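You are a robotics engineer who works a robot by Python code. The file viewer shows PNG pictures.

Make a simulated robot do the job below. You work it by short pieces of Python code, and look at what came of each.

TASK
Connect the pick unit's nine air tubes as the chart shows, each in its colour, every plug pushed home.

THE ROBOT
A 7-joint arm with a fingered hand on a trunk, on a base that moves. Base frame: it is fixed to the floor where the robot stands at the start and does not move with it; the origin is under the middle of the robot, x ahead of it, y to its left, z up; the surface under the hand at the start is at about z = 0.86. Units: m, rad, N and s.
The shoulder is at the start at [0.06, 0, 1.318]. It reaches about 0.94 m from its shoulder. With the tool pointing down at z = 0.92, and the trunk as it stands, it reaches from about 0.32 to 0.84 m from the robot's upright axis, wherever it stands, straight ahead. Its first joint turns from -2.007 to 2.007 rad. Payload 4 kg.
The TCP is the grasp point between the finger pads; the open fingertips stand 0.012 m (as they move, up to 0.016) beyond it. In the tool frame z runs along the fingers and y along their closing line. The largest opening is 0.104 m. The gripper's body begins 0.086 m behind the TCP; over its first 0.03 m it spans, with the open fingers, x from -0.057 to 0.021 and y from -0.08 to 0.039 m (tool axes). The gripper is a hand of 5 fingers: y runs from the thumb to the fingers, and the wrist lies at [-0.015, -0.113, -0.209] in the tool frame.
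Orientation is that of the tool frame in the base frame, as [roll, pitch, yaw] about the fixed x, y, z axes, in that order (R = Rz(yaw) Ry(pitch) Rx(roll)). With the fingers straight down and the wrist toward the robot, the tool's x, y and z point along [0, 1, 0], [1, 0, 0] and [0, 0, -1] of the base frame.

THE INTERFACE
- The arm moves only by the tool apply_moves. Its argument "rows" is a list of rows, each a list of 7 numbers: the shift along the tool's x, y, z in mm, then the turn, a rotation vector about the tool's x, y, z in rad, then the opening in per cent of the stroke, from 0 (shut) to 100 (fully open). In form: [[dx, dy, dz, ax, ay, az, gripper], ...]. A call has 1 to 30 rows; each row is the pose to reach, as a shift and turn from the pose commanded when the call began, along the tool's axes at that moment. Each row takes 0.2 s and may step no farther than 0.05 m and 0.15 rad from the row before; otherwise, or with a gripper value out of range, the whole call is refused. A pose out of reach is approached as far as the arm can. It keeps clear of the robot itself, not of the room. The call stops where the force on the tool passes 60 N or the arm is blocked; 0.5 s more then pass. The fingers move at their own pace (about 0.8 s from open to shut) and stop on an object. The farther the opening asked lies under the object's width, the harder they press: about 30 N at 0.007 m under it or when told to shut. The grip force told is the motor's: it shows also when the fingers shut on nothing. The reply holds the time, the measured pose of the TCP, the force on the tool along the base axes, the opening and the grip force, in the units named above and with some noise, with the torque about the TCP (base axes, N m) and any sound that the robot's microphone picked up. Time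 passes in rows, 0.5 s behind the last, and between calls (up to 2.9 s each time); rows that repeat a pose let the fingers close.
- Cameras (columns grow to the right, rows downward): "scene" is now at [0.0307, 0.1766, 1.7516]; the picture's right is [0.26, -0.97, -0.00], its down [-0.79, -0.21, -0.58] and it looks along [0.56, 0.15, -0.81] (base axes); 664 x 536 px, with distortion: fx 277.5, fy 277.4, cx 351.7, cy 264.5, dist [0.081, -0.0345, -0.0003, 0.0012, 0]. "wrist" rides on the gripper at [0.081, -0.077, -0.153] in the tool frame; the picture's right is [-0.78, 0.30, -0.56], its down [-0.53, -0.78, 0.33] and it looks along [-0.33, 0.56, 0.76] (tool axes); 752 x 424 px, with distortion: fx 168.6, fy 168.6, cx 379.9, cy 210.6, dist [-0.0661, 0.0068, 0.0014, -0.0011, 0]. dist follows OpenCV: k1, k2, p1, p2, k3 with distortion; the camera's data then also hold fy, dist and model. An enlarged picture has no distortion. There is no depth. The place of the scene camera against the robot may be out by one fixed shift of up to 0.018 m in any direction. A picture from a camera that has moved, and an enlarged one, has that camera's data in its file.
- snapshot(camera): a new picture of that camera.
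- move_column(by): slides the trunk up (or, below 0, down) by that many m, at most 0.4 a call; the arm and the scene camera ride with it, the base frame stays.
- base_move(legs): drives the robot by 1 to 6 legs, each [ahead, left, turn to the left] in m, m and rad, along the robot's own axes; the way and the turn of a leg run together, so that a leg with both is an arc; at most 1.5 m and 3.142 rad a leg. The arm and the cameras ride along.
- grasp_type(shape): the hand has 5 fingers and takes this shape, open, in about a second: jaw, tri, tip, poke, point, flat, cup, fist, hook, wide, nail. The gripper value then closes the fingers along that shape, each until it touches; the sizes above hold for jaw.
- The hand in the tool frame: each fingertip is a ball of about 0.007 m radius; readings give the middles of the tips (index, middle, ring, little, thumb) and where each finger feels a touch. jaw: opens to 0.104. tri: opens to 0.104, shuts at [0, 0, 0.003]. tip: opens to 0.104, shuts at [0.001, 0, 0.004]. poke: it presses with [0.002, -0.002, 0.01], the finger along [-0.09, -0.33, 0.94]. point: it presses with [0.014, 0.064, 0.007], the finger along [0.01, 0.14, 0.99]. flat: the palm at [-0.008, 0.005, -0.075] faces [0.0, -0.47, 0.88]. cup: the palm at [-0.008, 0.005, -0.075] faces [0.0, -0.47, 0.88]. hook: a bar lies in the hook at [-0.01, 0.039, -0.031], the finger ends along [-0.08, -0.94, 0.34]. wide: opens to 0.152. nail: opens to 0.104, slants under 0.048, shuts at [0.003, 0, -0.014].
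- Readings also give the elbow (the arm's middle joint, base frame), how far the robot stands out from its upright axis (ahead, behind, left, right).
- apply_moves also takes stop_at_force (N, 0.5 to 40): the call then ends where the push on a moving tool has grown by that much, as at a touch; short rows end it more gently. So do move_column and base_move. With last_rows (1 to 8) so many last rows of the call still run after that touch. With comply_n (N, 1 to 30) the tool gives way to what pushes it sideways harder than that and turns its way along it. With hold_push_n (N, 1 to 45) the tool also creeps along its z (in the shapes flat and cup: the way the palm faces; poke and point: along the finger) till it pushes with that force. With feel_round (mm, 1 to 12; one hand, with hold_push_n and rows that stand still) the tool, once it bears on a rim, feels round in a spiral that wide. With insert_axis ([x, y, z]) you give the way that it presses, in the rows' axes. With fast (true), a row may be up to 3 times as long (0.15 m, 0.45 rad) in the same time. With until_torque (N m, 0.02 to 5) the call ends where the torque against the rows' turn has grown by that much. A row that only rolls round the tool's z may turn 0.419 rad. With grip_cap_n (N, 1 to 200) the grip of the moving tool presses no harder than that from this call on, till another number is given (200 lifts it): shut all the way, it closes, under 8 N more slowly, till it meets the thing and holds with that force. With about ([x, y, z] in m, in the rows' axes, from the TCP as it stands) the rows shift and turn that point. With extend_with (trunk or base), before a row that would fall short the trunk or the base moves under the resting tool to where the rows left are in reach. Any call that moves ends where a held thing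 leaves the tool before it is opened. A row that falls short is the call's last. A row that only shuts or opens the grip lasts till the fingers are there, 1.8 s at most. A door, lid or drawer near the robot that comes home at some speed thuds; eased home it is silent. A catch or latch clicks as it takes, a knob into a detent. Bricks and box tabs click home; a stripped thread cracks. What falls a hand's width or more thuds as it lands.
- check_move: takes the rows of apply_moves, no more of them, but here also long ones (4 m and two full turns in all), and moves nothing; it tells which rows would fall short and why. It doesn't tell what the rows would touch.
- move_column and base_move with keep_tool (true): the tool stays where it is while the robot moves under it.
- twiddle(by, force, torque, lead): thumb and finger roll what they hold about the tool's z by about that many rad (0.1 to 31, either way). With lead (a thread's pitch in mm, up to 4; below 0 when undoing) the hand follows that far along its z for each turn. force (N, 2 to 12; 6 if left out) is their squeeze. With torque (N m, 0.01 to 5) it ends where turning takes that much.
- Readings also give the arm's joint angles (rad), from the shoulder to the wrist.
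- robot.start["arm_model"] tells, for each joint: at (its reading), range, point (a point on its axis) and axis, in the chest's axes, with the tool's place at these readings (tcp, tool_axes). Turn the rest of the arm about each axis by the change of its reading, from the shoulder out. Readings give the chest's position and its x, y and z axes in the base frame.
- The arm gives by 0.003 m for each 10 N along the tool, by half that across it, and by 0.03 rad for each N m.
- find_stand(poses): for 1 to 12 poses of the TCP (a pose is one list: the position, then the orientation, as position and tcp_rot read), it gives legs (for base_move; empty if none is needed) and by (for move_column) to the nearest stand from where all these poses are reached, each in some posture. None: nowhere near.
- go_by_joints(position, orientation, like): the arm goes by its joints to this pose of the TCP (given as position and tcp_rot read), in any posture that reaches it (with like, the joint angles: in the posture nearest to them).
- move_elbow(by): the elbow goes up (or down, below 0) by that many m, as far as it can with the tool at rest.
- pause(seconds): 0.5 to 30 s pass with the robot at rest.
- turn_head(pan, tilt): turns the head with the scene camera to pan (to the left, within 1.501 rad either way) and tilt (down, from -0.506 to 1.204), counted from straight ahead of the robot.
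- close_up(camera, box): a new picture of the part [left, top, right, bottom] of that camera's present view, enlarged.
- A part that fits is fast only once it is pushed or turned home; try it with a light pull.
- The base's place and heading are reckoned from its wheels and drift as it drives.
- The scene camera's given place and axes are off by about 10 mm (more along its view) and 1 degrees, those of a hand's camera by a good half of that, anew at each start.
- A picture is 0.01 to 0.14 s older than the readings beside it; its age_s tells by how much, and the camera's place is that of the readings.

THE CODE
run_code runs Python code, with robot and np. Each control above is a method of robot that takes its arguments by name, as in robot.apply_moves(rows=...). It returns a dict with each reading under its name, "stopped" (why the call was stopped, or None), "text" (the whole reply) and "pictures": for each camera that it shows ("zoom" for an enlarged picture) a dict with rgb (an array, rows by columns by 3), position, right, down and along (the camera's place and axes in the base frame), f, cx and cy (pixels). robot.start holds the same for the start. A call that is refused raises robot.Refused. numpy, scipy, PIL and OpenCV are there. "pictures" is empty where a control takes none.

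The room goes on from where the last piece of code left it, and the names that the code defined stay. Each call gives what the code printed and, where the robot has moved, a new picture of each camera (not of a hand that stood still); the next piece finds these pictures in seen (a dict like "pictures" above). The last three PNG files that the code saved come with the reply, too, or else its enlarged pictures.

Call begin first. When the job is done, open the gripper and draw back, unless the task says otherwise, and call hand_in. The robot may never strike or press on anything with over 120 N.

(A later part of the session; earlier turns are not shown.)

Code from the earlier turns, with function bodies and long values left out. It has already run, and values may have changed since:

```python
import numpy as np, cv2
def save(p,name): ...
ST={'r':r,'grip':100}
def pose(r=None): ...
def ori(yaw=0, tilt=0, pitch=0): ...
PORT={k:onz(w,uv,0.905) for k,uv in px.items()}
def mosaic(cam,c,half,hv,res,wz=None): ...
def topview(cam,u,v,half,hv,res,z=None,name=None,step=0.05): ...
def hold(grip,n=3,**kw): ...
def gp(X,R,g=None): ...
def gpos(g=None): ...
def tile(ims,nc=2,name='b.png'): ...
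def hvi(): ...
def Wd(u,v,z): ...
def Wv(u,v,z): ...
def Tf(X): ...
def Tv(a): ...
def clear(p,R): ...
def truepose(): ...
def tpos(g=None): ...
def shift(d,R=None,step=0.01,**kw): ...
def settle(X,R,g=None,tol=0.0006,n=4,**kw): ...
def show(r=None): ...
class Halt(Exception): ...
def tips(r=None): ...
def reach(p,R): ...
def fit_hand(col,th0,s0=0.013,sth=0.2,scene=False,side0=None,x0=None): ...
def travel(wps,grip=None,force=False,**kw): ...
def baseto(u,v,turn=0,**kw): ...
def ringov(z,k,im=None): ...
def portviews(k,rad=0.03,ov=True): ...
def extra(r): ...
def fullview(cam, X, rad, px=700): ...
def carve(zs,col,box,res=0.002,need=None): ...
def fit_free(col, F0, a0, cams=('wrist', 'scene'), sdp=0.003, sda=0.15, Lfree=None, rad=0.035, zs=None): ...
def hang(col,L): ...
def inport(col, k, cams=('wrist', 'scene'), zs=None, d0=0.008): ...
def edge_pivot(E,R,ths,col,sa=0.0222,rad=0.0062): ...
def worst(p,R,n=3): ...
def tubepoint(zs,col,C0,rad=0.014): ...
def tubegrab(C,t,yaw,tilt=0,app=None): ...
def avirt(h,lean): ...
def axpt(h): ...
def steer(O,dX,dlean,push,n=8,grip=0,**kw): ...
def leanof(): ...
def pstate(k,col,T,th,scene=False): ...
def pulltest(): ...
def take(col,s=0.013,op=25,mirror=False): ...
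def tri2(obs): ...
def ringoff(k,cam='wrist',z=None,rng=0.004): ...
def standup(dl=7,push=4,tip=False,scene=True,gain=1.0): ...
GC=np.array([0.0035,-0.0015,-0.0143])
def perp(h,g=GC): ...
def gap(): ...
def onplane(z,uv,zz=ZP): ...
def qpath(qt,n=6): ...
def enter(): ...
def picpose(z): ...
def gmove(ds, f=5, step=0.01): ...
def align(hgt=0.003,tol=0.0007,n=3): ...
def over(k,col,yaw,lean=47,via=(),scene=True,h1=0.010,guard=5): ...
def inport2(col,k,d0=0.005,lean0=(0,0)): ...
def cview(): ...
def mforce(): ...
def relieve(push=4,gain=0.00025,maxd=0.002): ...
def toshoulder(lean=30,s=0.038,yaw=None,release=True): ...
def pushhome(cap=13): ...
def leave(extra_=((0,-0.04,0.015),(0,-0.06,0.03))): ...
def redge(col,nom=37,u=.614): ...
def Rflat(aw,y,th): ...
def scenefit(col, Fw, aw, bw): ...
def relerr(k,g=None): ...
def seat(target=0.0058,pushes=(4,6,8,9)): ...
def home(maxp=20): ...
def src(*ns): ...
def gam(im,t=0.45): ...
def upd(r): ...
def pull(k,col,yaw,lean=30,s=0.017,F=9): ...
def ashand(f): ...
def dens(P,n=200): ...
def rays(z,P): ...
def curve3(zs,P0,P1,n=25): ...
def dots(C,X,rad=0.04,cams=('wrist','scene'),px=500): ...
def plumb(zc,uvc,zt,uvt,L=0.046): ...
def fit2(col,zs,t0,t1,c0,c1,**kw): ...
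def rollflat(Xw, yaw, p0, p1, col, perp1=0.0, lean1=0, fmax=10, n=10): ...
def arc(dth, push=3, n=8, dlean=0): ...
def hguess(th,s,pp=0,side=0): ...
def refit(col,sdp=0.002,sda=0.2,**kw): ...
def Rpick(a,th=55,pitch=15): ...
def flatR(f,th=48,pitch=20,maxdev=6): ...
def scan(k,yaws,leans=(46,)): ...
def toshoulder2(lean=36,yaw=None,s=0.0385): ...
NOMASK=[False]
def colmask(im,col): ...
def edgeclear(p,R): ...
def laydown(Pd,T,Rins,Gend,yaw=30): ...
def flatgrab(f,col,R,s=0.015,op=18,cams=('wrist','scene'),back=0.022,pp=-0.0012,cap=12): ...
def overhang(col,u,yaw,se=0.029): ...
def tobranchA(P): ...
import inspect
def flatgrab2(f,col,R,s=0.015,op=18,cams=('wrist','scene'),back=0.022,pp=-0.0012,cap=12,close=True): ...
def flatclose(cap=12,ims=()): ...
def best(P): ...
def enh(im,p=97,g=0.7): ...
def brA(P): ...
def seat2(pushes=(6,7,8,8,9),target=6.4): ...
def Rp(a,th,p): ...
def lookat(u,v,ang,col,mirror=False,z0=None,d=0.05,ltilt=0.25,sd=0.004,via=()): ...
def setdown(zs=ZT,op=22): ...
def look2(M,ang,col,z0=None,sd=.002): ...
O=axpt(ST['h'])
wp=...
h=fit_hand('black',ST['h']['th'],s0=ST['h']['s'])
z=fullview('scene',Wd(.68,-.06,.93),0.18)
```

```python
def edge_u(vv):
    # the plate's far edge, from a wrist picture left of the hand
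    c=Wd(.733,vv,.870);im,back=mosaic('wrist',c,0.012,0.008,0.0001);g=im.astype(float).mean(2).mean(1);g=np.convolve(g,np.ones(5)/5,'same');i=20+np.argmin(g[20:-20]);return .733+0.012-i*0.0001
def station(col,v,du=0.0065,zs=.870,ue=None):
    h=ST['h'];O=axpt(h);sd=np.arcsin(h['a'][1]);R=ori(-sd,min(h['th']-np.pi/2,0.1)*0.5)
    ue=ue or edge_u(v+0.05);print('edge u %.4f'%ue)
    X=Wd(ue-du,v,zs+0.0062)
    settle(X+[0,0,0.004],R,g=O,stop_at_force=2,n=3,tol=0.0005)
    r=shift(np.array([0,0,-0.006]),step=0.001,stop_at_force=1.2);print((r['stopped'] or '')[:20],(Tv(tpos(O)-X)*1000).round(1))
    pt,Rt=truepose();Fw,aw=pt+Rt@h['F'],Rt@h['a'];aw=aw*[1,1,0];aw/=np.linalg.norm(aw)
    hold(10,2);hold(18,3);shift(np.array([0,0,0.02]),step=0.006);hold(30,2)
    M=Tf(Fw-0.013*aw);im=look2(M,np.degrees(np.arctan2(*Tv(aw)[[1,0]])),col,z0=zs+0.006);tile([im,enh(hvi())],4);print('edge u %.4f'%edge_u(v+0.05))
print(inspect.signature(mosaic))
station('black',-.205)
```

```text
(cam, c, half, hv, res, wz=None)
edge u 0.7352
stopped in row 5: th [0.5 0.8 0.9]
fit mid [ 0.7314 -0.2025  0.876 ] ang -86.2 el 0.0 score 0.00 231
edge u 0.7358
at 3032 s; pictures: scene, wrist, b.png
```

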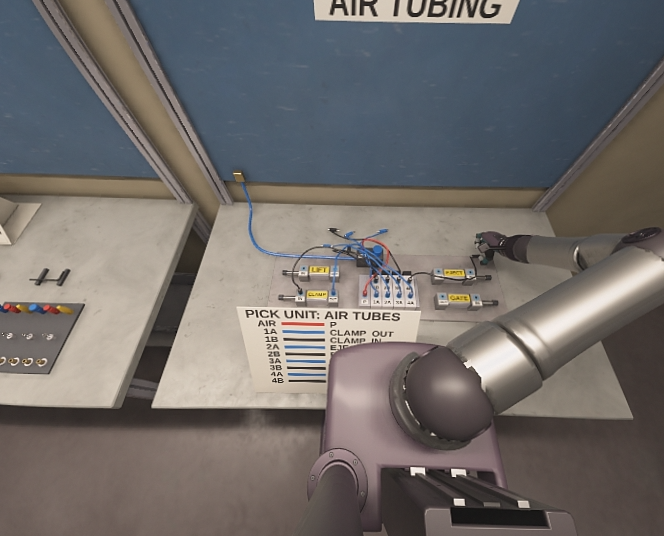

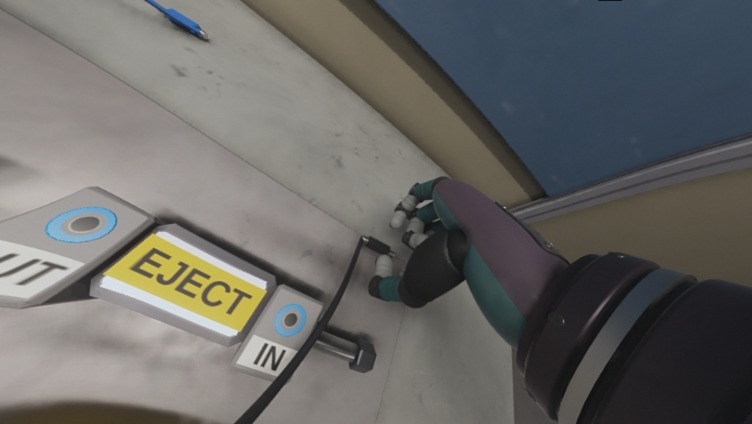

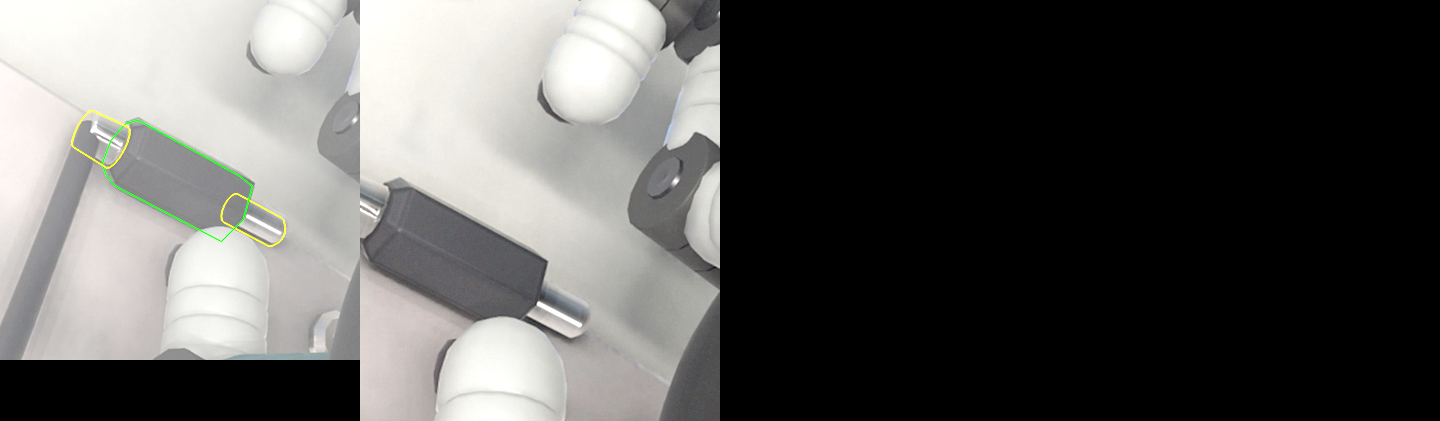

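```python
def edgegrab(col,th=56,pitch=17,s=0.015,op=14,dz=0.0003,zs=.870):
    F,a,b=ST['lk'];R=Rp(a,th,pitch);X=F-s*a+[0,0,dz];n=R@np.array([0,0,1.]);n-=a*(n@a);n/=np.linalg.norm(n)
    print(clear(*gp(X,R,GC)),'reach %.3f'%reach(*gp(X,R,GC)),'cam',Tf(gp(X,R,GC)[0]+R@[.081,-.077,-.153]).round(3))
    travel([gp(X+[0,0,0.03],R,GC)],grip=op+4,step=0.012,stop_at_force=4);settle(X-0.018*n,R,g=GC,stop_at_force=3,n=1);hold(op,2)
    M=Tf(F-0.013*a);im=look2(M,np.degrees(np.arctan2(*Tv(a)[[1,0]])),col,z0=zs+0.006,sd=0.001);F2,a2,b2=ST['lk'];d=(F2-s*a2)-(F-s*a);print('moved',(Tv(d)*1000).round(1))
    if np.linalg.norm(d)>0.004: tile([im]);raise Halt('moved')
    d-=a*(d@a)*0.7;X=X+d
    settle(X-0.008*n,R,g=GC,stop_at_force=3,n=2,tol=0.0005);i1=enh(hvi())
    settle(X,R,g=GC,stop_at_force=2.5,n=2,tol=0.0005);print('G-X',(Tv(tpos(GC)-X)*1000).round(1),'F',Tv(mforce()).round(1));show()
    ST['fg']=(dict(Fw=F2,aw=a2),col,s,('wrist',));tile([im,i1,enh(hvi())],4)
edgegrab('black')
```

```text
{'chart': 0.243, 'wall': 0.177, 'table': -0.001, 'unit': 0.004, 'plugs': 0.089} reach 0.528 cam [ 0.671 -0.062  0.967]
fit mid [ 0.7309 -0.2008  0.876 ] ang -85.6 el 0.0 score 0.00 176
moved [-0.5  1.7  0. ]
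G-X [-0.3  0.8 -0. ] F [-0.  -0.2 -0.4]
G [ 0.7321 -0.199   0.8762] F [0.1, -0.2, -0.4] elbow [ 0.547 -0.041  1.394] arm-chart 0.173 q [0.445, 1.288, -0.031, 1.443, 0.749, -0.255, -1.576]
at 3040 s; pictures: scene, wrist, b.png
```

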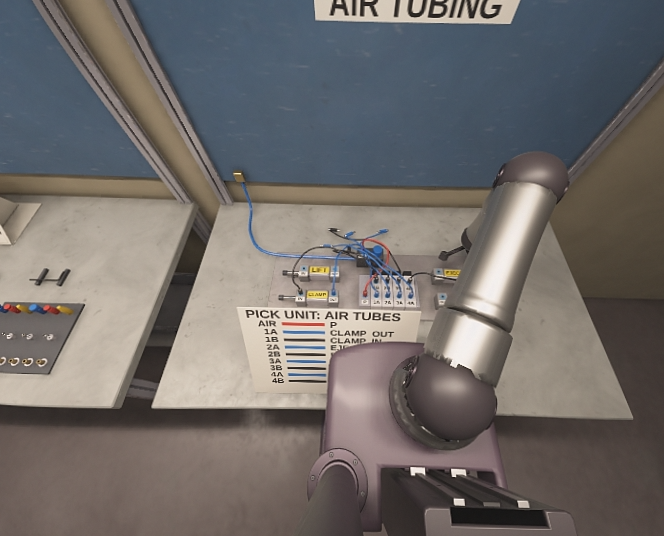

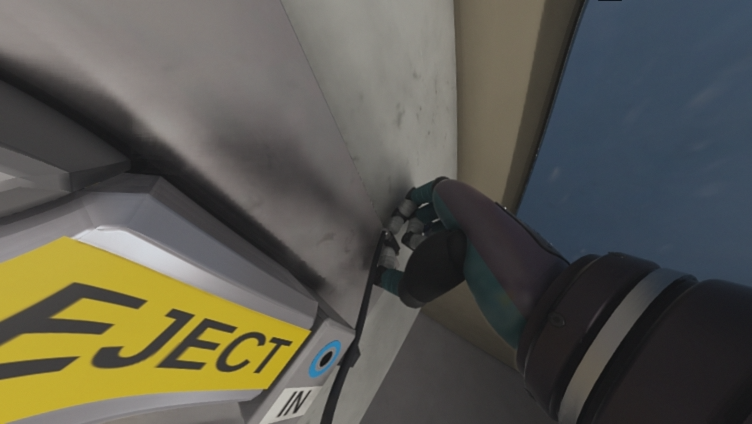

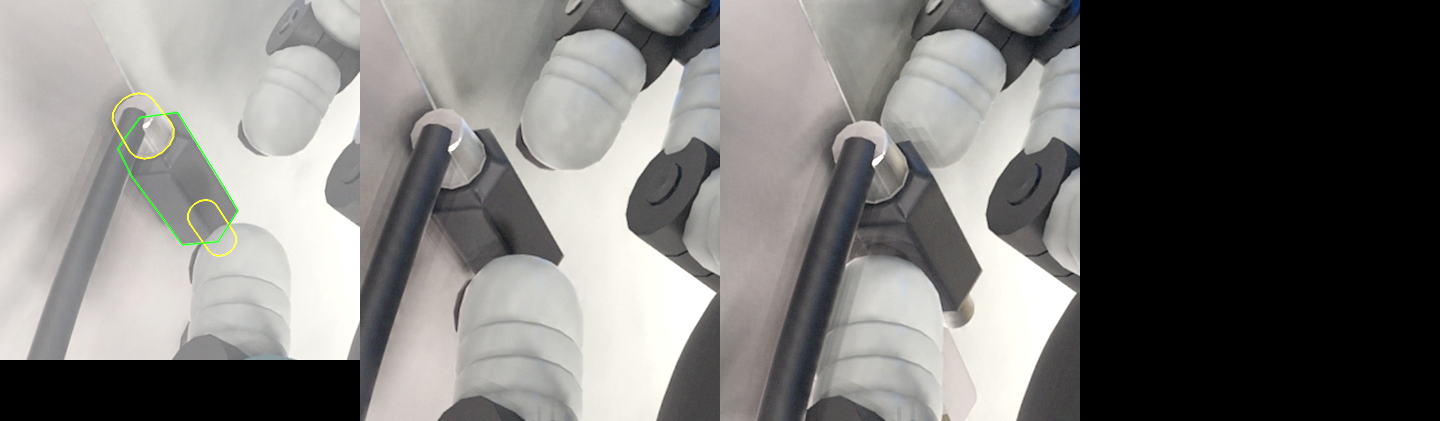

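```python
NOMASK[0]=True
try:
    h=flatclose(12);print(gap())
    if ST['r']['grip_force']>9:
        shift(Wv(0,0,0.006),step=0.002,stop_at_force=4);tips()
        hold(0,3,grip_cap_n=16);tips()
        shift(Wv(0,0,0.02),step=0.006,stop_at_force=4);tips()
        h=fit_hand('black',h['th'],s0=h['s'],scene=False);ST['h']=h;print(np.round(perp(h),4),gap());tile([enh(h['im']),enh(hvi())],4,'a.png')
finally: NOMASK[0]=False
```

```text
w 0.0086 gf 8.0 F [1.8, 0.8, 0.5] i [3.9, 11.2, -13.8] t [2.9, -12.1, -16.4] touch [4.4, 6.0, -12.2] [3.1, -5.9, -14.1] 
w 0.0082 gf 11.8 F [2.3, 1.9, 0.3] i [3.9, 11.2, -13.8] t [3.1, -10.8, -15.8] touch [4.1, 5.6, -11.5] [2.9, -5.7, -14.1] 
hand fit: s 16.2 theta 58.2 side -0.9 roll 11.8 off [0.1 0.1 0.1] tip [-20.4  -0.2   0.1] score 243 spread 0.4mm 
[-0.0003  0.0159  0.0018]
22.10520300743696
w 0.0081 gf 11.9 F [-0.6, 0.0, -0.2] i [5.0, 11.5, -14.2] t [3.1, -10.8, -15.8] touch [3.1, 5.6, -12.7] [2.7, -5.1, -14.5] 
w 0.0076 gf 15.6 F [-0.1, 0.0, 0.2] i [2.6, 10.4, -14.1] t [3.1, -10.8, -15.8] touch [1.4, 6.3, -13.1] [3.1, -5.5, -13.6] 
w 0.0076 gf 15.4 F [0.0, -0.6, 0.4] i [2.6, 10.4, -14.1] t [3.1, -10.8, -15.8] touch [2.3, 6.7, -12.7] [3.6, -5.9, -14.2] 
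hand fit: s 15.4 theta 60.2 side -3.9 roll 9.7 off [ 0.1 -0.1  0.1] tip [-20.9  -2.2  -1.3] score 259 spread 0.2mm 
[-0.0008  0.0156  0.0012] 21.273927705057194
at 3046 s; pictures: scene, wrist, b.png, a.png
```

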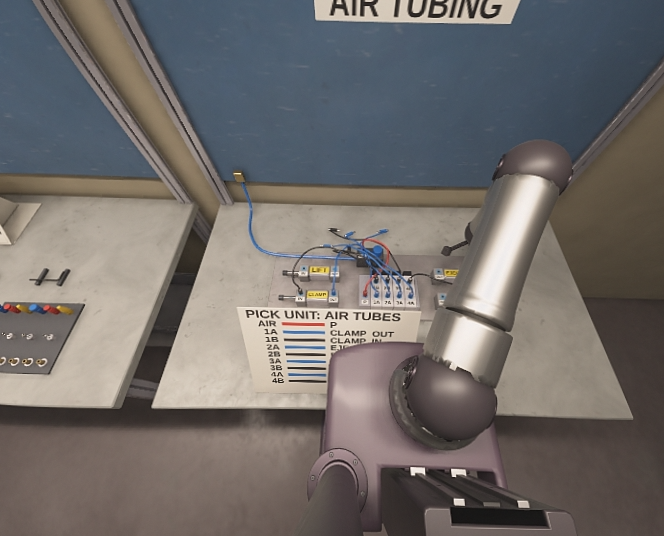

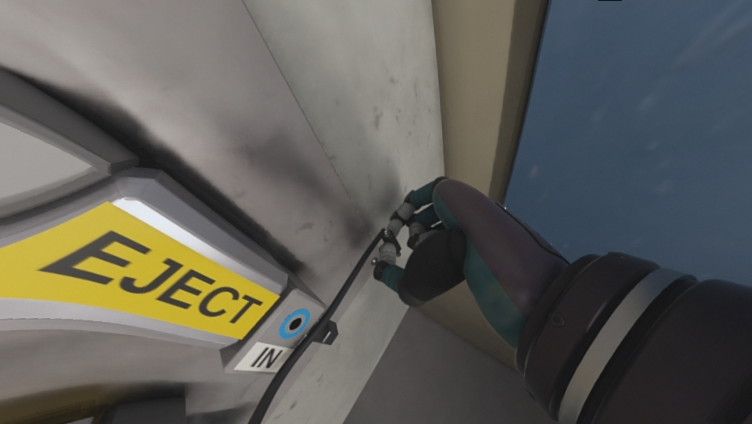

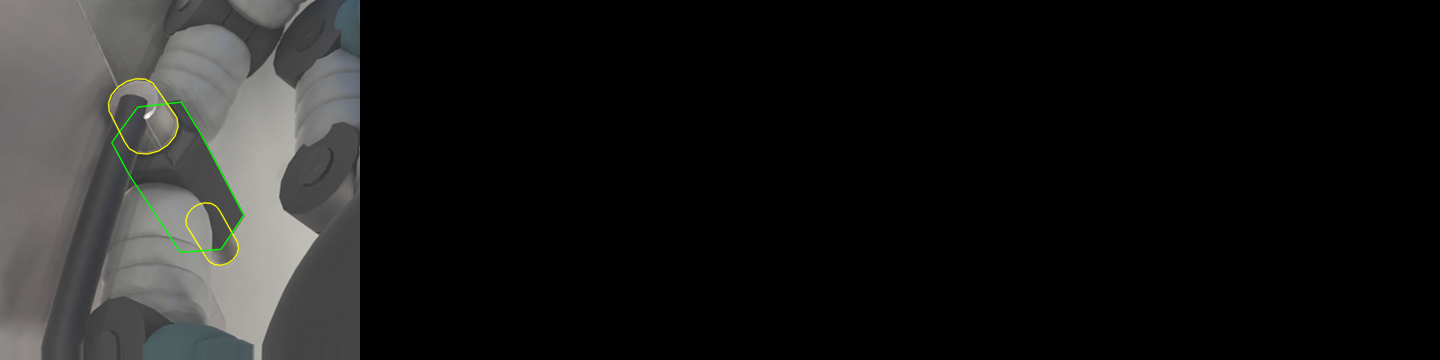

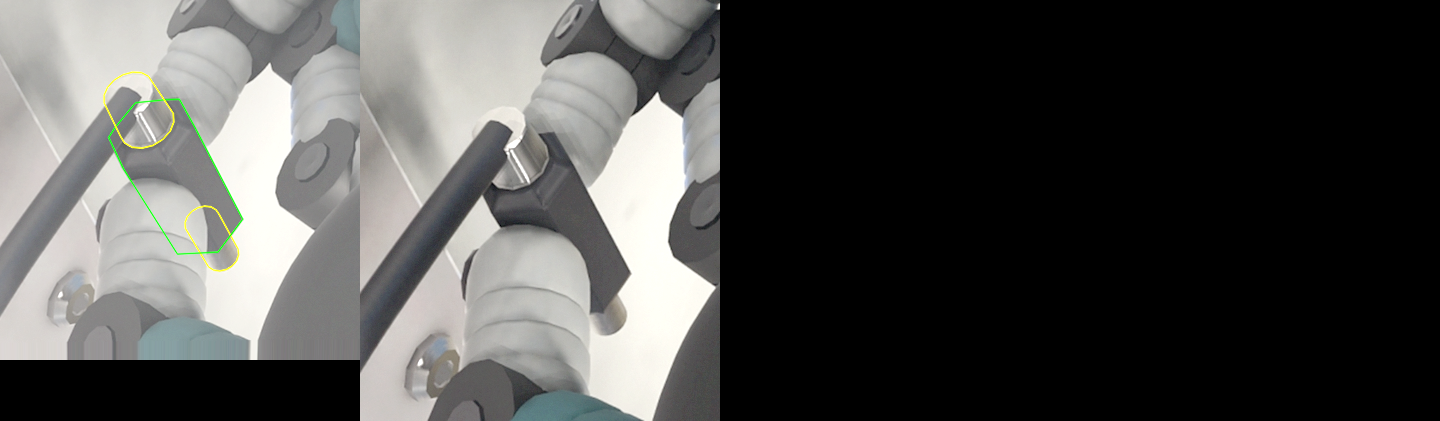

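```python
scan('GO',(20,35,50,65),(50,55))
R0=pose()[1];G=Tf(gpos())
wp=[gp(Wd(G[0],-.21,.97),R0),gp(Wd(.63,-.25,1.04),ori(np.radians(5),np.radians(0))),gp(Wd(.45,-.20,1.04),ori(np.radians(20),np.radians(20))),gp(Wd(.43,-.12,1.03),ori(np.radians(35),np.radians(30))),gp(Wd(.53,-.09,1.02),ori(np.radians(45),np.radians(35)))]
print([brA(p)[:1] for p in wp])
travel(wp,step=0.02,stop_at_force=3);tips();show()
h=fit_hand('black',ST['h']['th'],s0=ST['h']['s'],scene=False);ST['h']=h;print(np.round(perp(h),4));tile([enh(h['im']),enh(hvi())],4)
z=fullview('scene',Wd(.52,-.04,.95),0.2);save(z['rgb'],'a.png')
```

```text
20 50 ins 0.003 0.073 0.177 | shoulder 0.027 0.077 0.129
20 55 ins -0.001 0.075 0.194 | shoulder 0.027 0.077 0.129
35 50 ins 0.002 0.066 0.199 | shoulder 0.027 0.069 0.149
35 55 ins 0.0 0.068 0.213 | shoulder 0.027 0.069 0.149
50 50 ins -0.002 0.057 0.216 | shoulder 0.027 0.059 0.168
50 55 ins -0.005 0.059 0.22 | shoulder 0.027 0.059 0.168
65 50 ins -0.002 0.05 0.213 | shoulder 0.027 0.051 0.185
65 55 ins -0.007 0.05 0.215 | shoulder 0.027 0.051 0.185
[[[0.26, 1.09, -0.31, 1.56, -0.2, -0.06, -0.47]], [[0.91, 0.88, -0.05, 1.65, -1.91, -0.62, 1.07]], [[1.22, 0.87, -0.06, 1.76, -2.35, -1.07, 1.04]], [[1.13, 0.91, -0.06, 1.83, -2.51, -1.14, 1.04]], [[0.86, 1.03, -0.03, 1.61, -2.49, -1.25, 1.22]]]
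w 0.0066 gf 15.9 F [-0.7, -0.7, 0.6] i [3.8, 10.5, -13.7] t [3.0, -12.3, -15.8] touch [2.5, 4.9, -13.0] [2.5, -6.9, -13.7] 
G [ 0.5321 -0.0913  1.0191] F [-0.7, -0.7, 0.6] elbow [ 0.373 -0.175  1.467] arm-chart 0.206 q [1.131, 1.068, 0.333, 1.607, 0.34, 1.129, -1.691] 
hand fit: s 16.1 theta 61.1 side -4.1 roll 9.7 off [-0.1  0.  -0.2] tip [-21.2  -2.8  -1.4] score 441 spread 0.3mm 
[-0.0006  0.0159  0.0006]
at 3072 s; pictures: scene, wrist, b.png, a.png
```

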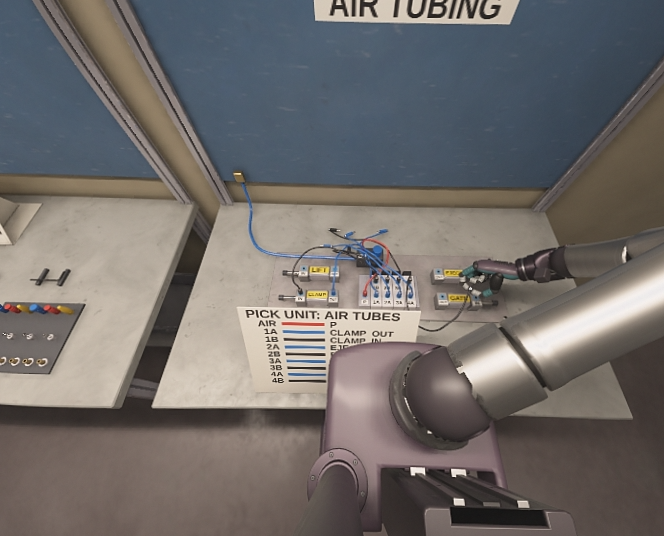

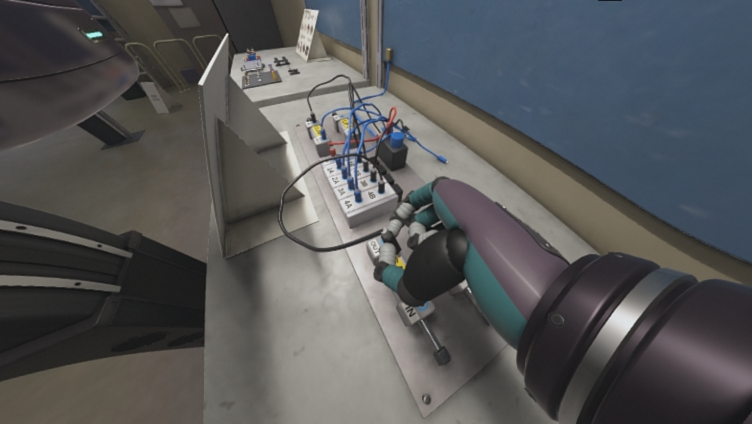

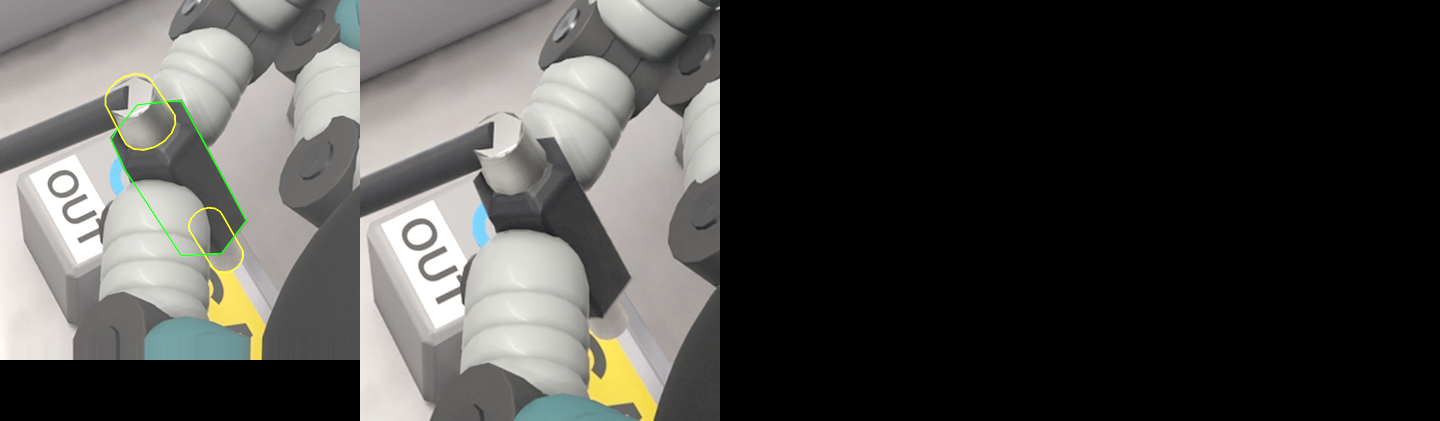

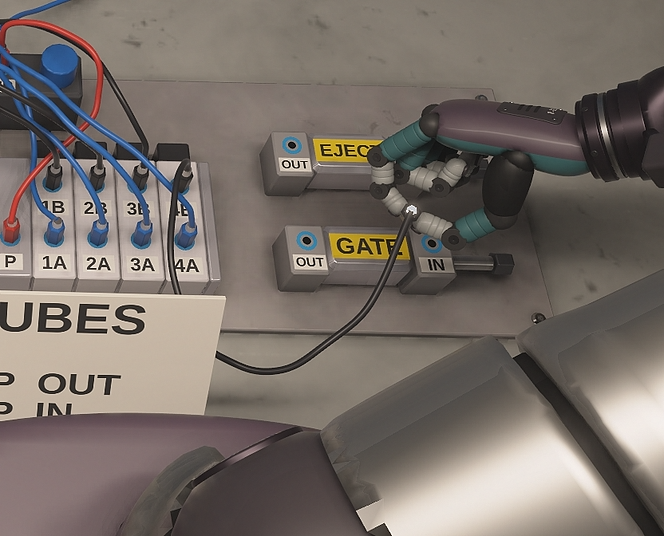

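```python
print([(k,)+tuple(np.round(Tv(ringoff(k,'scene')[0])*1000,1)) for k in ('GO','EO')])
scan('GO',(20,30),(45,47))
over('GO','black',28,47,via=[(Wd(.55,-.06,.955),None)],h1=.010,guard=3.5);print(np.round(perp(ST['h']),4))
```

```text
ring GO scene off mm 0.9 -1.0 score 71.1
ring EO scene off mm 0.7 -0.8 score 70.0
[('GO', np.float64(0.7), np.float64(-0.8), np.float64(0.6)), ('EO', np.float64(0.4), np.float64(-0.6), np.float64(0.5))]
20 45 ins 0.008 0.07 0.161 | shoulder 0.027 0.077 0.129
20 47 ins 0.006 0.071 0.167 | shoulder 0.027 0.077 0.129
30 45 ins 0.008 0.066 0.175 | shoulder 0.027 0.071 0.143
30 47 ins 0.006 0.066 0.182 | shoulder 0.027 0.071 0.143
hand fit: s 15.4 theta 60.5 side -3.6 roll 10.8 off [-0.3 -0.4 -0.5] tip [-20.7  -3.   -1.8] score 661 spread 0.4mm [-0.6  0.1]
ring GO wrist off mm 0.4 -0.4 score 47.1
hand fit: s 16.0 theta 60.8 side -4.1 roll 9.4 off [-0.1 -0.  -0.3] tip [-21.1  -2.9  -1.4] score 674 spread 0.7mm [-0.6 -0. ]
ring GO wrist off mm 0.8 -1.3 score 47.6
ring GO scene off mm 0.9 -1.1 score 18.5
  scene [-0.2  0.6  3.9] 144  wrist [-0.3  1.9  4.4]
tip-ring [-0.6  1.4  5.2]
G [ 0.5512 -0.0422  0.9473] F [0.3, 0.3, -0.2] elbow [ 0.375 -0.212  1.377] arm-chart 0.202 q [1.171, 1.342, 0.36, 1.56, 0.513, 1.023, -1.637] 
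{'chart': 0.178, 'wall': 0.346, 'table': 0.068, 'unit': 0.017, 'plugs': 0.068}
[-0.0007  0.0158  0.0006]
at 3079 s; pictures: scene, wrist, b.png
```

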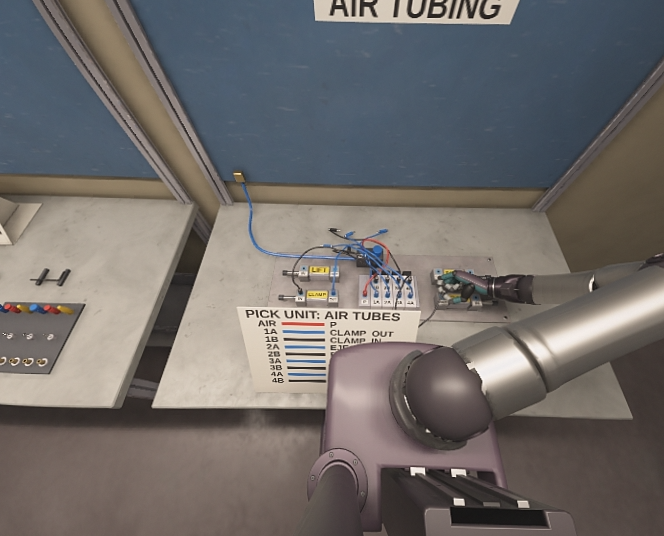

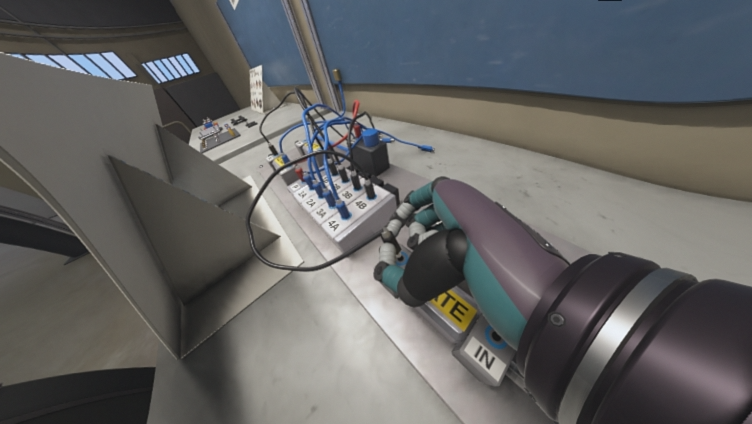

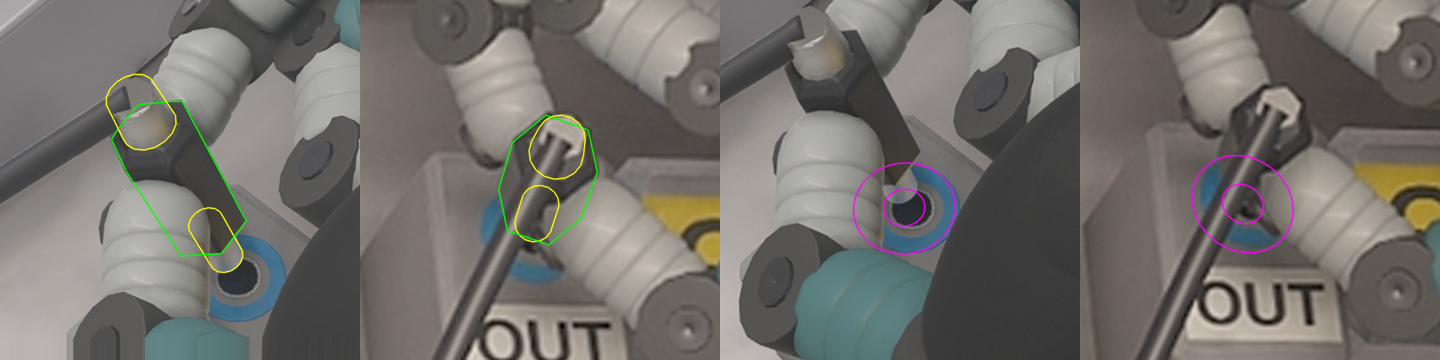

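```python
def insert1(k,col,dl=2,gain=.75):
    e=enter()
    h=pstate(k,col,ST['T'],ST['h']['th'],scene=True);print(np.round(perp(h),4));tile(h['ims']+portviews(k),4,'a.png')
    et=Tv(tpos(h['tip'])-ST['T'])*1000
    if et[2]<-1.2 and np.linalg.norm(et[:2])<1.8:
        h=standup(dl=dl,push=3.5,gain=gain);print(np.round(perp(h),4),gap());tile(h['ims']+portviews(k),4)
insert1('GO','black')
```

```text
ring GO wrist off mm 0.8 -1.3 score 47.5
ring GO scene off mm 0.8 -1.1 score 18.6
  scene [-0.1  0.6  3.9] 143  wrist [-0.3  1.9  4.4]
tip-ring [-0.6  1.4  5.3]
ring GO wrist off mm -0.1 -2.4 score 39.9
ring GO scene off mm 0.9 -1.0 score 22.6
  scene [ 0.4 -0.5  2.6] 146  wrist [ 0.4 -0.1  4.1]
tip-ring [ 0.3 -0.1  3.8]

ring GO wrist off mm 0.2 -0.7 score 35.3
ring GO scene off mm 0.8 -1.0 score 13.4
tip-ring [ 0.2 -0.1 -3. ] by arm -2.2 [0.5 2.3 3.7]
hand fit: s 15.3 theta 59.7 side -2.9 roll 9.6 off [-0.2 -0.1 -0.3] tip [-20.4  -2.4  -1.3] score 682 spread 0.6mm [-0.7  0.4]
 lean 46.8 plug axis [ 0.118 -0.191 -0.975] incl 13.0 tip-T [ 0.3  0.6 -2.4] O-T [-2.9  5.8 24.2] F [0.5 2.3 3.7] unit 0.009
[-0.0008  0.0152  0.0005]
steer [ 2.2 -4.4  0. ]
None []
hand fit: s 16.4 theta 51.8 side -2.8 roll 6.0 off [-0.1 -0.2 -0.2] tip [-18.5  -2.    2.5] score 606 spread 0.3mm [-0.8  0.1]
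 lean 45.3 plug axis [ 0.067 -0.092 -0.994] incl 6.5 tip-T [ 0.7  0.4 -2.8] O-T [-1.2  3.  25.3] F [-0.4  2.3  3.8] unit 0.01
[-0.0004  0.0157  0.0008] 21.910956163526958
at 3085 s; pictures: scene, wrist, a.png, b.png
```

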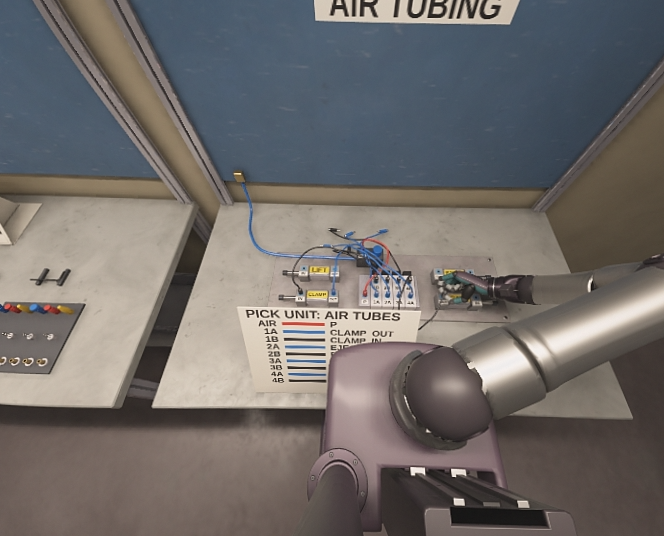

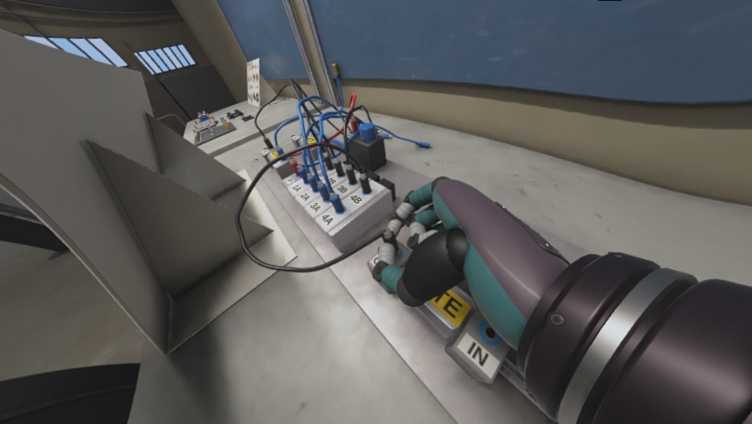

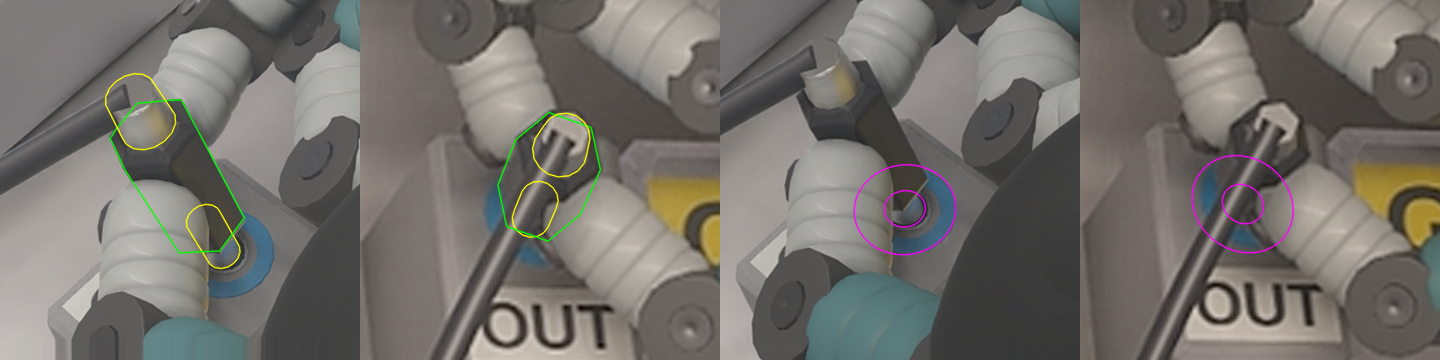

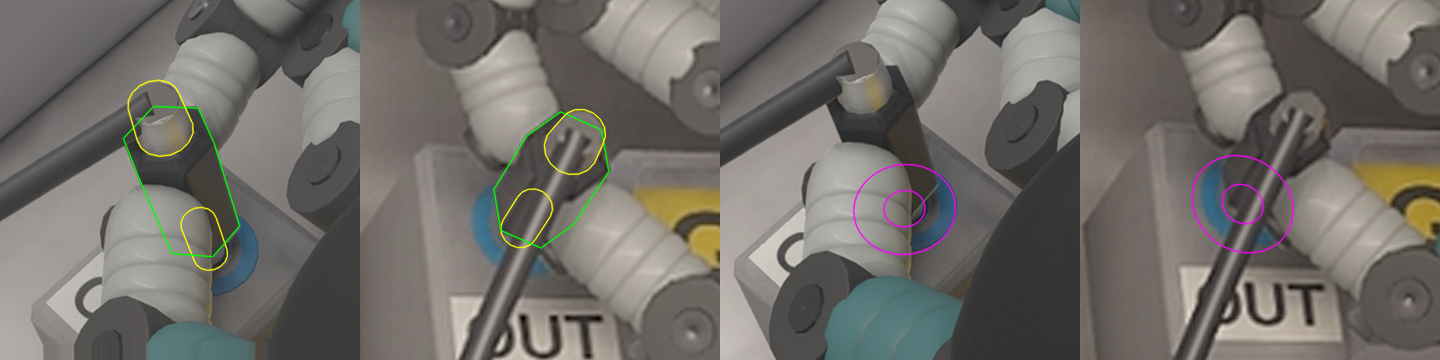

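```python
h=standup(dl=2,push=4.5,gain=.5,tip=True);print(np.round(perp(h),4),gap())
d=seat2()
```

```text
steer [ 0.9 -1.3  0. ]
None []
hand fit: s 16.1 theta 48.0 side -3.8 roll 5.7 off [-0.2 -0.5 -0.3] tip [-17.2  -2.7   3.7] score 594 spread 0.6mm [-0.8  0. ]
 lean 43.2 plug axis [ 0.04  -0.072 -0.997] incl 4.7 tip-T [ 0.3  0.5 -2.9] O-T [-0.8  2.5 25.1] F [-2.8  3.6  5.6] unit 0.01
[-0.0005  0.0155  0.0006] 21.910956163526958
6 [-2.2  2.8  4.2] gap 21.9 [ 0.5  0.4 -4.4]
7 [-2.5  2.6  6.5] gap 22.4 [ 0.1  0.6 -4.6]
8 [-2.9  2.5  8.2] gap 22.4 [ 0.3  0.2 -4.4]
8 [-1.3  2.8  8. ] gap 22.4 [ 0.   0.1 -4.5]
9 [-0.7  1.4  8. ] gap 22.4 [-0.1  0.7 -5.5]
hand fit: s 15.2 theta 49.7 side -2.0 roll 6.5 off [-0.5 -0.1 -0.6] tip [-17.8  -1.8   2.7] score 622 spread 0.2mm [-0.5 -0. ]
 lean 43.1 plug axis [ 0.083 -0.084 -0.993] incl 6.8 tip-T [ 1.2  0.2 -5.1] O-T [-1.1  2.5 21.8] F [-0.3  1.1  9.1] unit 0.009
[-0.0009  0.0152  0.0007]
at 3094 s; pictures: scene, wrist, b.png
```

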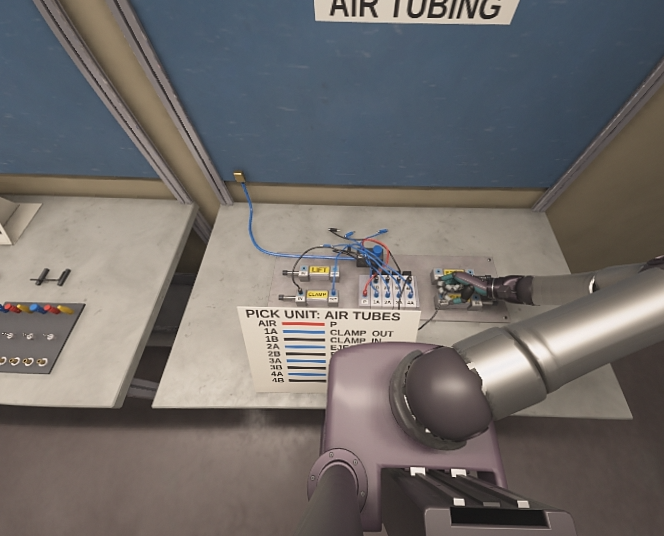

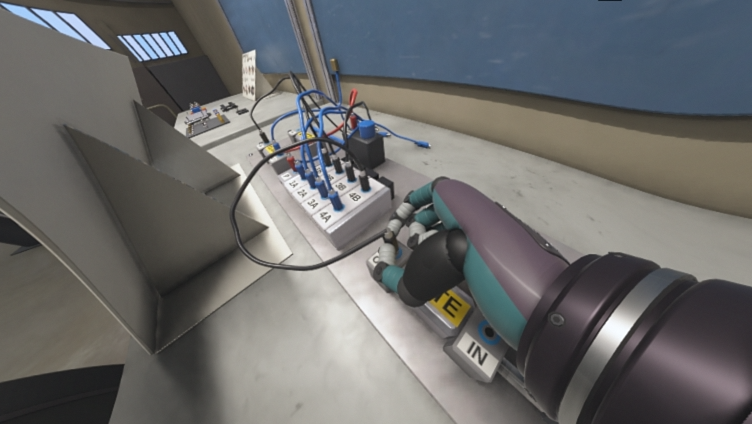

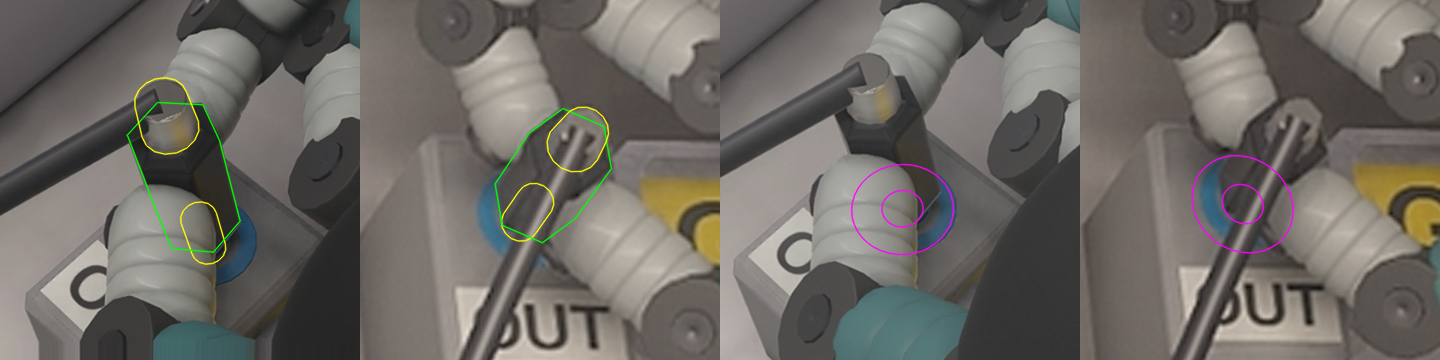

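```python
def pushgrip(pushes=(11,13,15,17,18,19)):
    k,col=ST['k'],ST['col'];ok=False;g0=ST['r']['gripper_width']
    for p in pushes:
        f=mforce();d=np.array([f[0],f[1],0]);d*=0.00015*max(0,1-1.0/max(np.linalg.norm(d),1e-6))
        r=steer(axpt(ST['h']),d,0,p,n=3);ex=extra(r);e=Tv(tpos(ST['h']['tip'])-ST['T'])*1000
        print(p,ex,Tv(r['force']).round(1),'gap %.1f w %.1f gf %.1f'%(gap(),r['gripper_width']*1000,r['grip_force']),e.round(1))
        if any('snap' in s for s in ex): ok=True;break
        if r['gripper_width']<g0-0.003 or e[2]<-14: break
    h=pstate(k,col,ST['T'],np.radians(leanof()),scene=True);print(np.round(perp(h),4));tile(h['ims']+portviews(k),4);return ok
ok=pushgrip();print(ok)
```

```text
11 [] [-0.6  1.4 10.2] gap 22.4 w 7.2 gf 15.9 [ 1.3  0.4 -5.2]
13 [] [-1.   2.  12.8] gap 22.5 w 7.3 gf 15.7 [ 0.5  1.1 -5.1]
15 [] [-1.7  2.3 13.1] gap 22.5 w 7.8 gf 15.9 [ 1.5  0.8 -6.5]
17 [] [-2.6  2.1 14.6] gap 22.5 w 8.1 gf 16.7 [ 0.3  1.  -8. ]
18 [] [-2.6  1.9 15.2] gap 22.1 w 8.1 gf 16.1 [ 0.5  1.5 -9.9]
19 [] [-3.1  3.5 14.5] gap 22.1 w 8.2 gf 16.4 [  0.9   0.6 -11.4]
hand fit: s 11.2 theta 48.1 side -5.1 roll 9.2 off [-1.7  0.3 -1.8] tip [-15.7  -2.2  -1.9] score 615 spread 0.7mm [ 0.1 -0.6]
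 lean 43.0 plug axis [ 0.025 -0.088 -0.996] incl 5.2 tip-T [ 1.  -1.1 -6.7] O-T [ 0.4  1.  16.4] F [-3.1  3.5 14.5] unit 0.006
[-0.0035  0.0105  0.0013]
False
at 3099 s; pictures: scene, wrist, b.png
```

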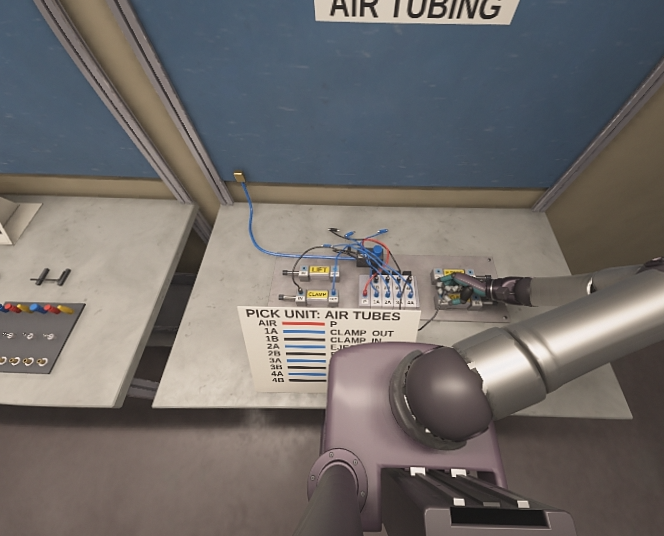

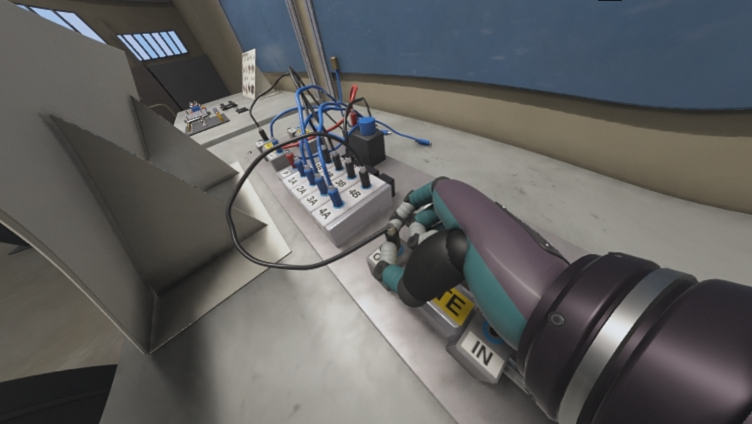

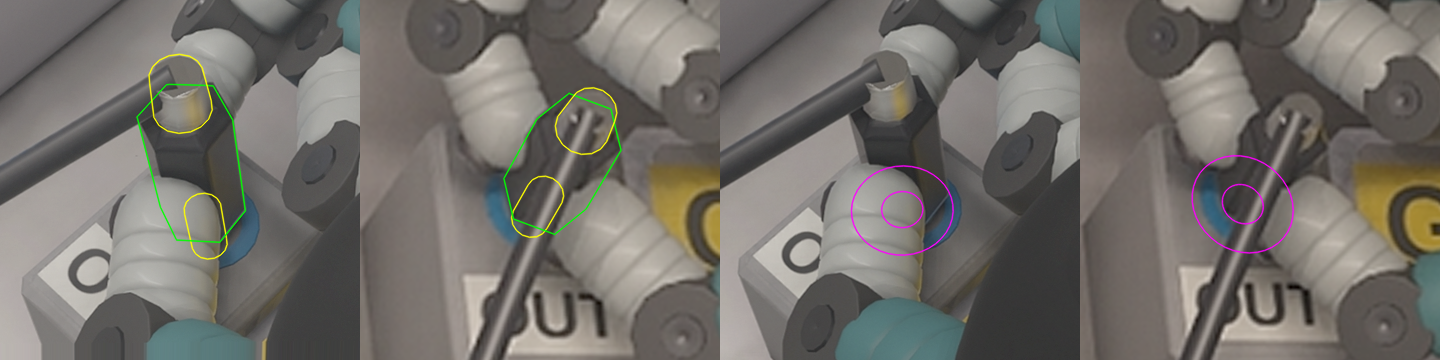

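```python
def regrip(lean=40,yaw=None,s=0.017,cap=27):
    k,col=ST['k'],ST['col'];yaw=ST['yaw'] if yaw is None else yaw
    f=mforce();shift(np.array([f[0]*0.0002,f[1]*0.0002,f[2]*0.00025]),step=0.003);hold(17,3)
    f=inport(col,k,d0=0.0065);ims=f['ims']
    if f['d']<0.004: tile(ims,4);raise Halt('shallow')
    R=ori(np.radians(yaw),np.radians(lean));X=f['Fw']-s*f['aw'];print(clear(*gp(X-[0,0,0.006],R,GC)))
    settle(X,R,g=GC,stop_at_force=3,n=3,tol=0.0005)
    f2=inport(col,k,d0=f['d']);X2=f2['Fw']-(s+f2['d']-f['d'])*f2['aw'];d=(X2-tpos(GC))*[0.7,0.7,0];print('corr',(Tv(d)*1000).round(1))
    if 0.0006<np.linalg.norm(d)<0.004: shift(d,step=0.002,stop_at_force=3)
    hold(0,4,grip_cap_n=8);hold(0,2);tips();hold(0,3,grip_cap_n=16);tips();hold(0,3,grip_cap_n=cap);tips()
    h=fit_hand(col,np.radians(lean+2),s0=s,scene=True);ST['h']=h;print(np.round(perp(h),4));tile(ims+h['ims'],4,'a.png')
regrip()
if ST['r']['grip_force']>20: ok=pushgrip((8,12,15,18,20,21));print(ok)
```

```text
GO depth 6.5 mm, top leans u -2.2 v 2.3 deg, roll -6, off [ 0.1 -0.6] score 623
{'chart': 0.163, 'wall': 0.344, 'table': 0.057, 'unit': 0.006, 'plugs': 0.072}
GO depth 8.0 mm, top leans u -2.4 v 1.9 deg, roll -15, off [ 0.8 -0.8] score 537
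corr [1.4 0.8 0. ]
w 0.0083 gf 8.0 F [0.7, 0.3, 0.1] i [3.2, 9.3, -13.6] t [2.3, -12.9, -14.9] touch [-0.1, 4.8, -9.9] [2.9, -8.4, -12.6] 
w 0.0062 gf 15.8 F [-0.2, 1.6, 2.6] i [2.8, 10.0, -13.4] t [1.3, -12.9, -14.5] touch [-0.3, 5.3, -8.3] [0.7, -8.6, -10.4] 
w 0.0055 gf 27.1 F [1.3, 1.9, 1.7] i [3.5, 10.4, -13.1] t [2.5, -12.5, -14.7] touch [-0.1, 4.8, -8.0] [0.0, -6.9, -10.0] 
hand fit: s 17.7 theta 41.1 side 0.3 roll 7.3 off [-0.3 -0.5 -0.3] tip [-16.8  -1.3   8.2] score 563 spread 0.5mm [-0.5 -0.2]
[-0.0005  0.0183 -0.    ]
8 [] [1.7 1.  7.5] gap 23.0 w 6.0 gf 26.8 [ 0.9  0.  -7. ]
12 [] [ 1.5  0.9 10.3] gap 23.0 w 6.2 gf 27.1 [ 1.   1.  -6.7]
15 [] [2.7 0.7 9.9] gap 24.0 w 6.4 gf 27.4 [  2.3  -0.2 -10.1]
  !! 3112.6 heard: snap
18 ['heard: snap'] [ 2.4 -0.1 13.7] gap 24.0 w 6.5 gf 27.0 [  2.4   0.  -13.7]
hand fit: s 16.6 theta 41.8 side -0.5 roll -2.7 off [-0.2 -0.4 -0.2] tip [-15.8  -2.2   6.9] score 570 spread 1.0mm [-0.3 -0.3]
 lean 40.0 plug axis [ 0.014 -0.029 -0.999] incl 1.8 tip-T [  1.7  -0.4 -12. ] O-T [ 1.3  0.4 16.6] F [ 2.4 -0.1 13.7] unit 0.006
[-0.0002  0.0166 -0.0005]
True
at 3113 s; pictures: scene, wrist, a.png, b.png
```

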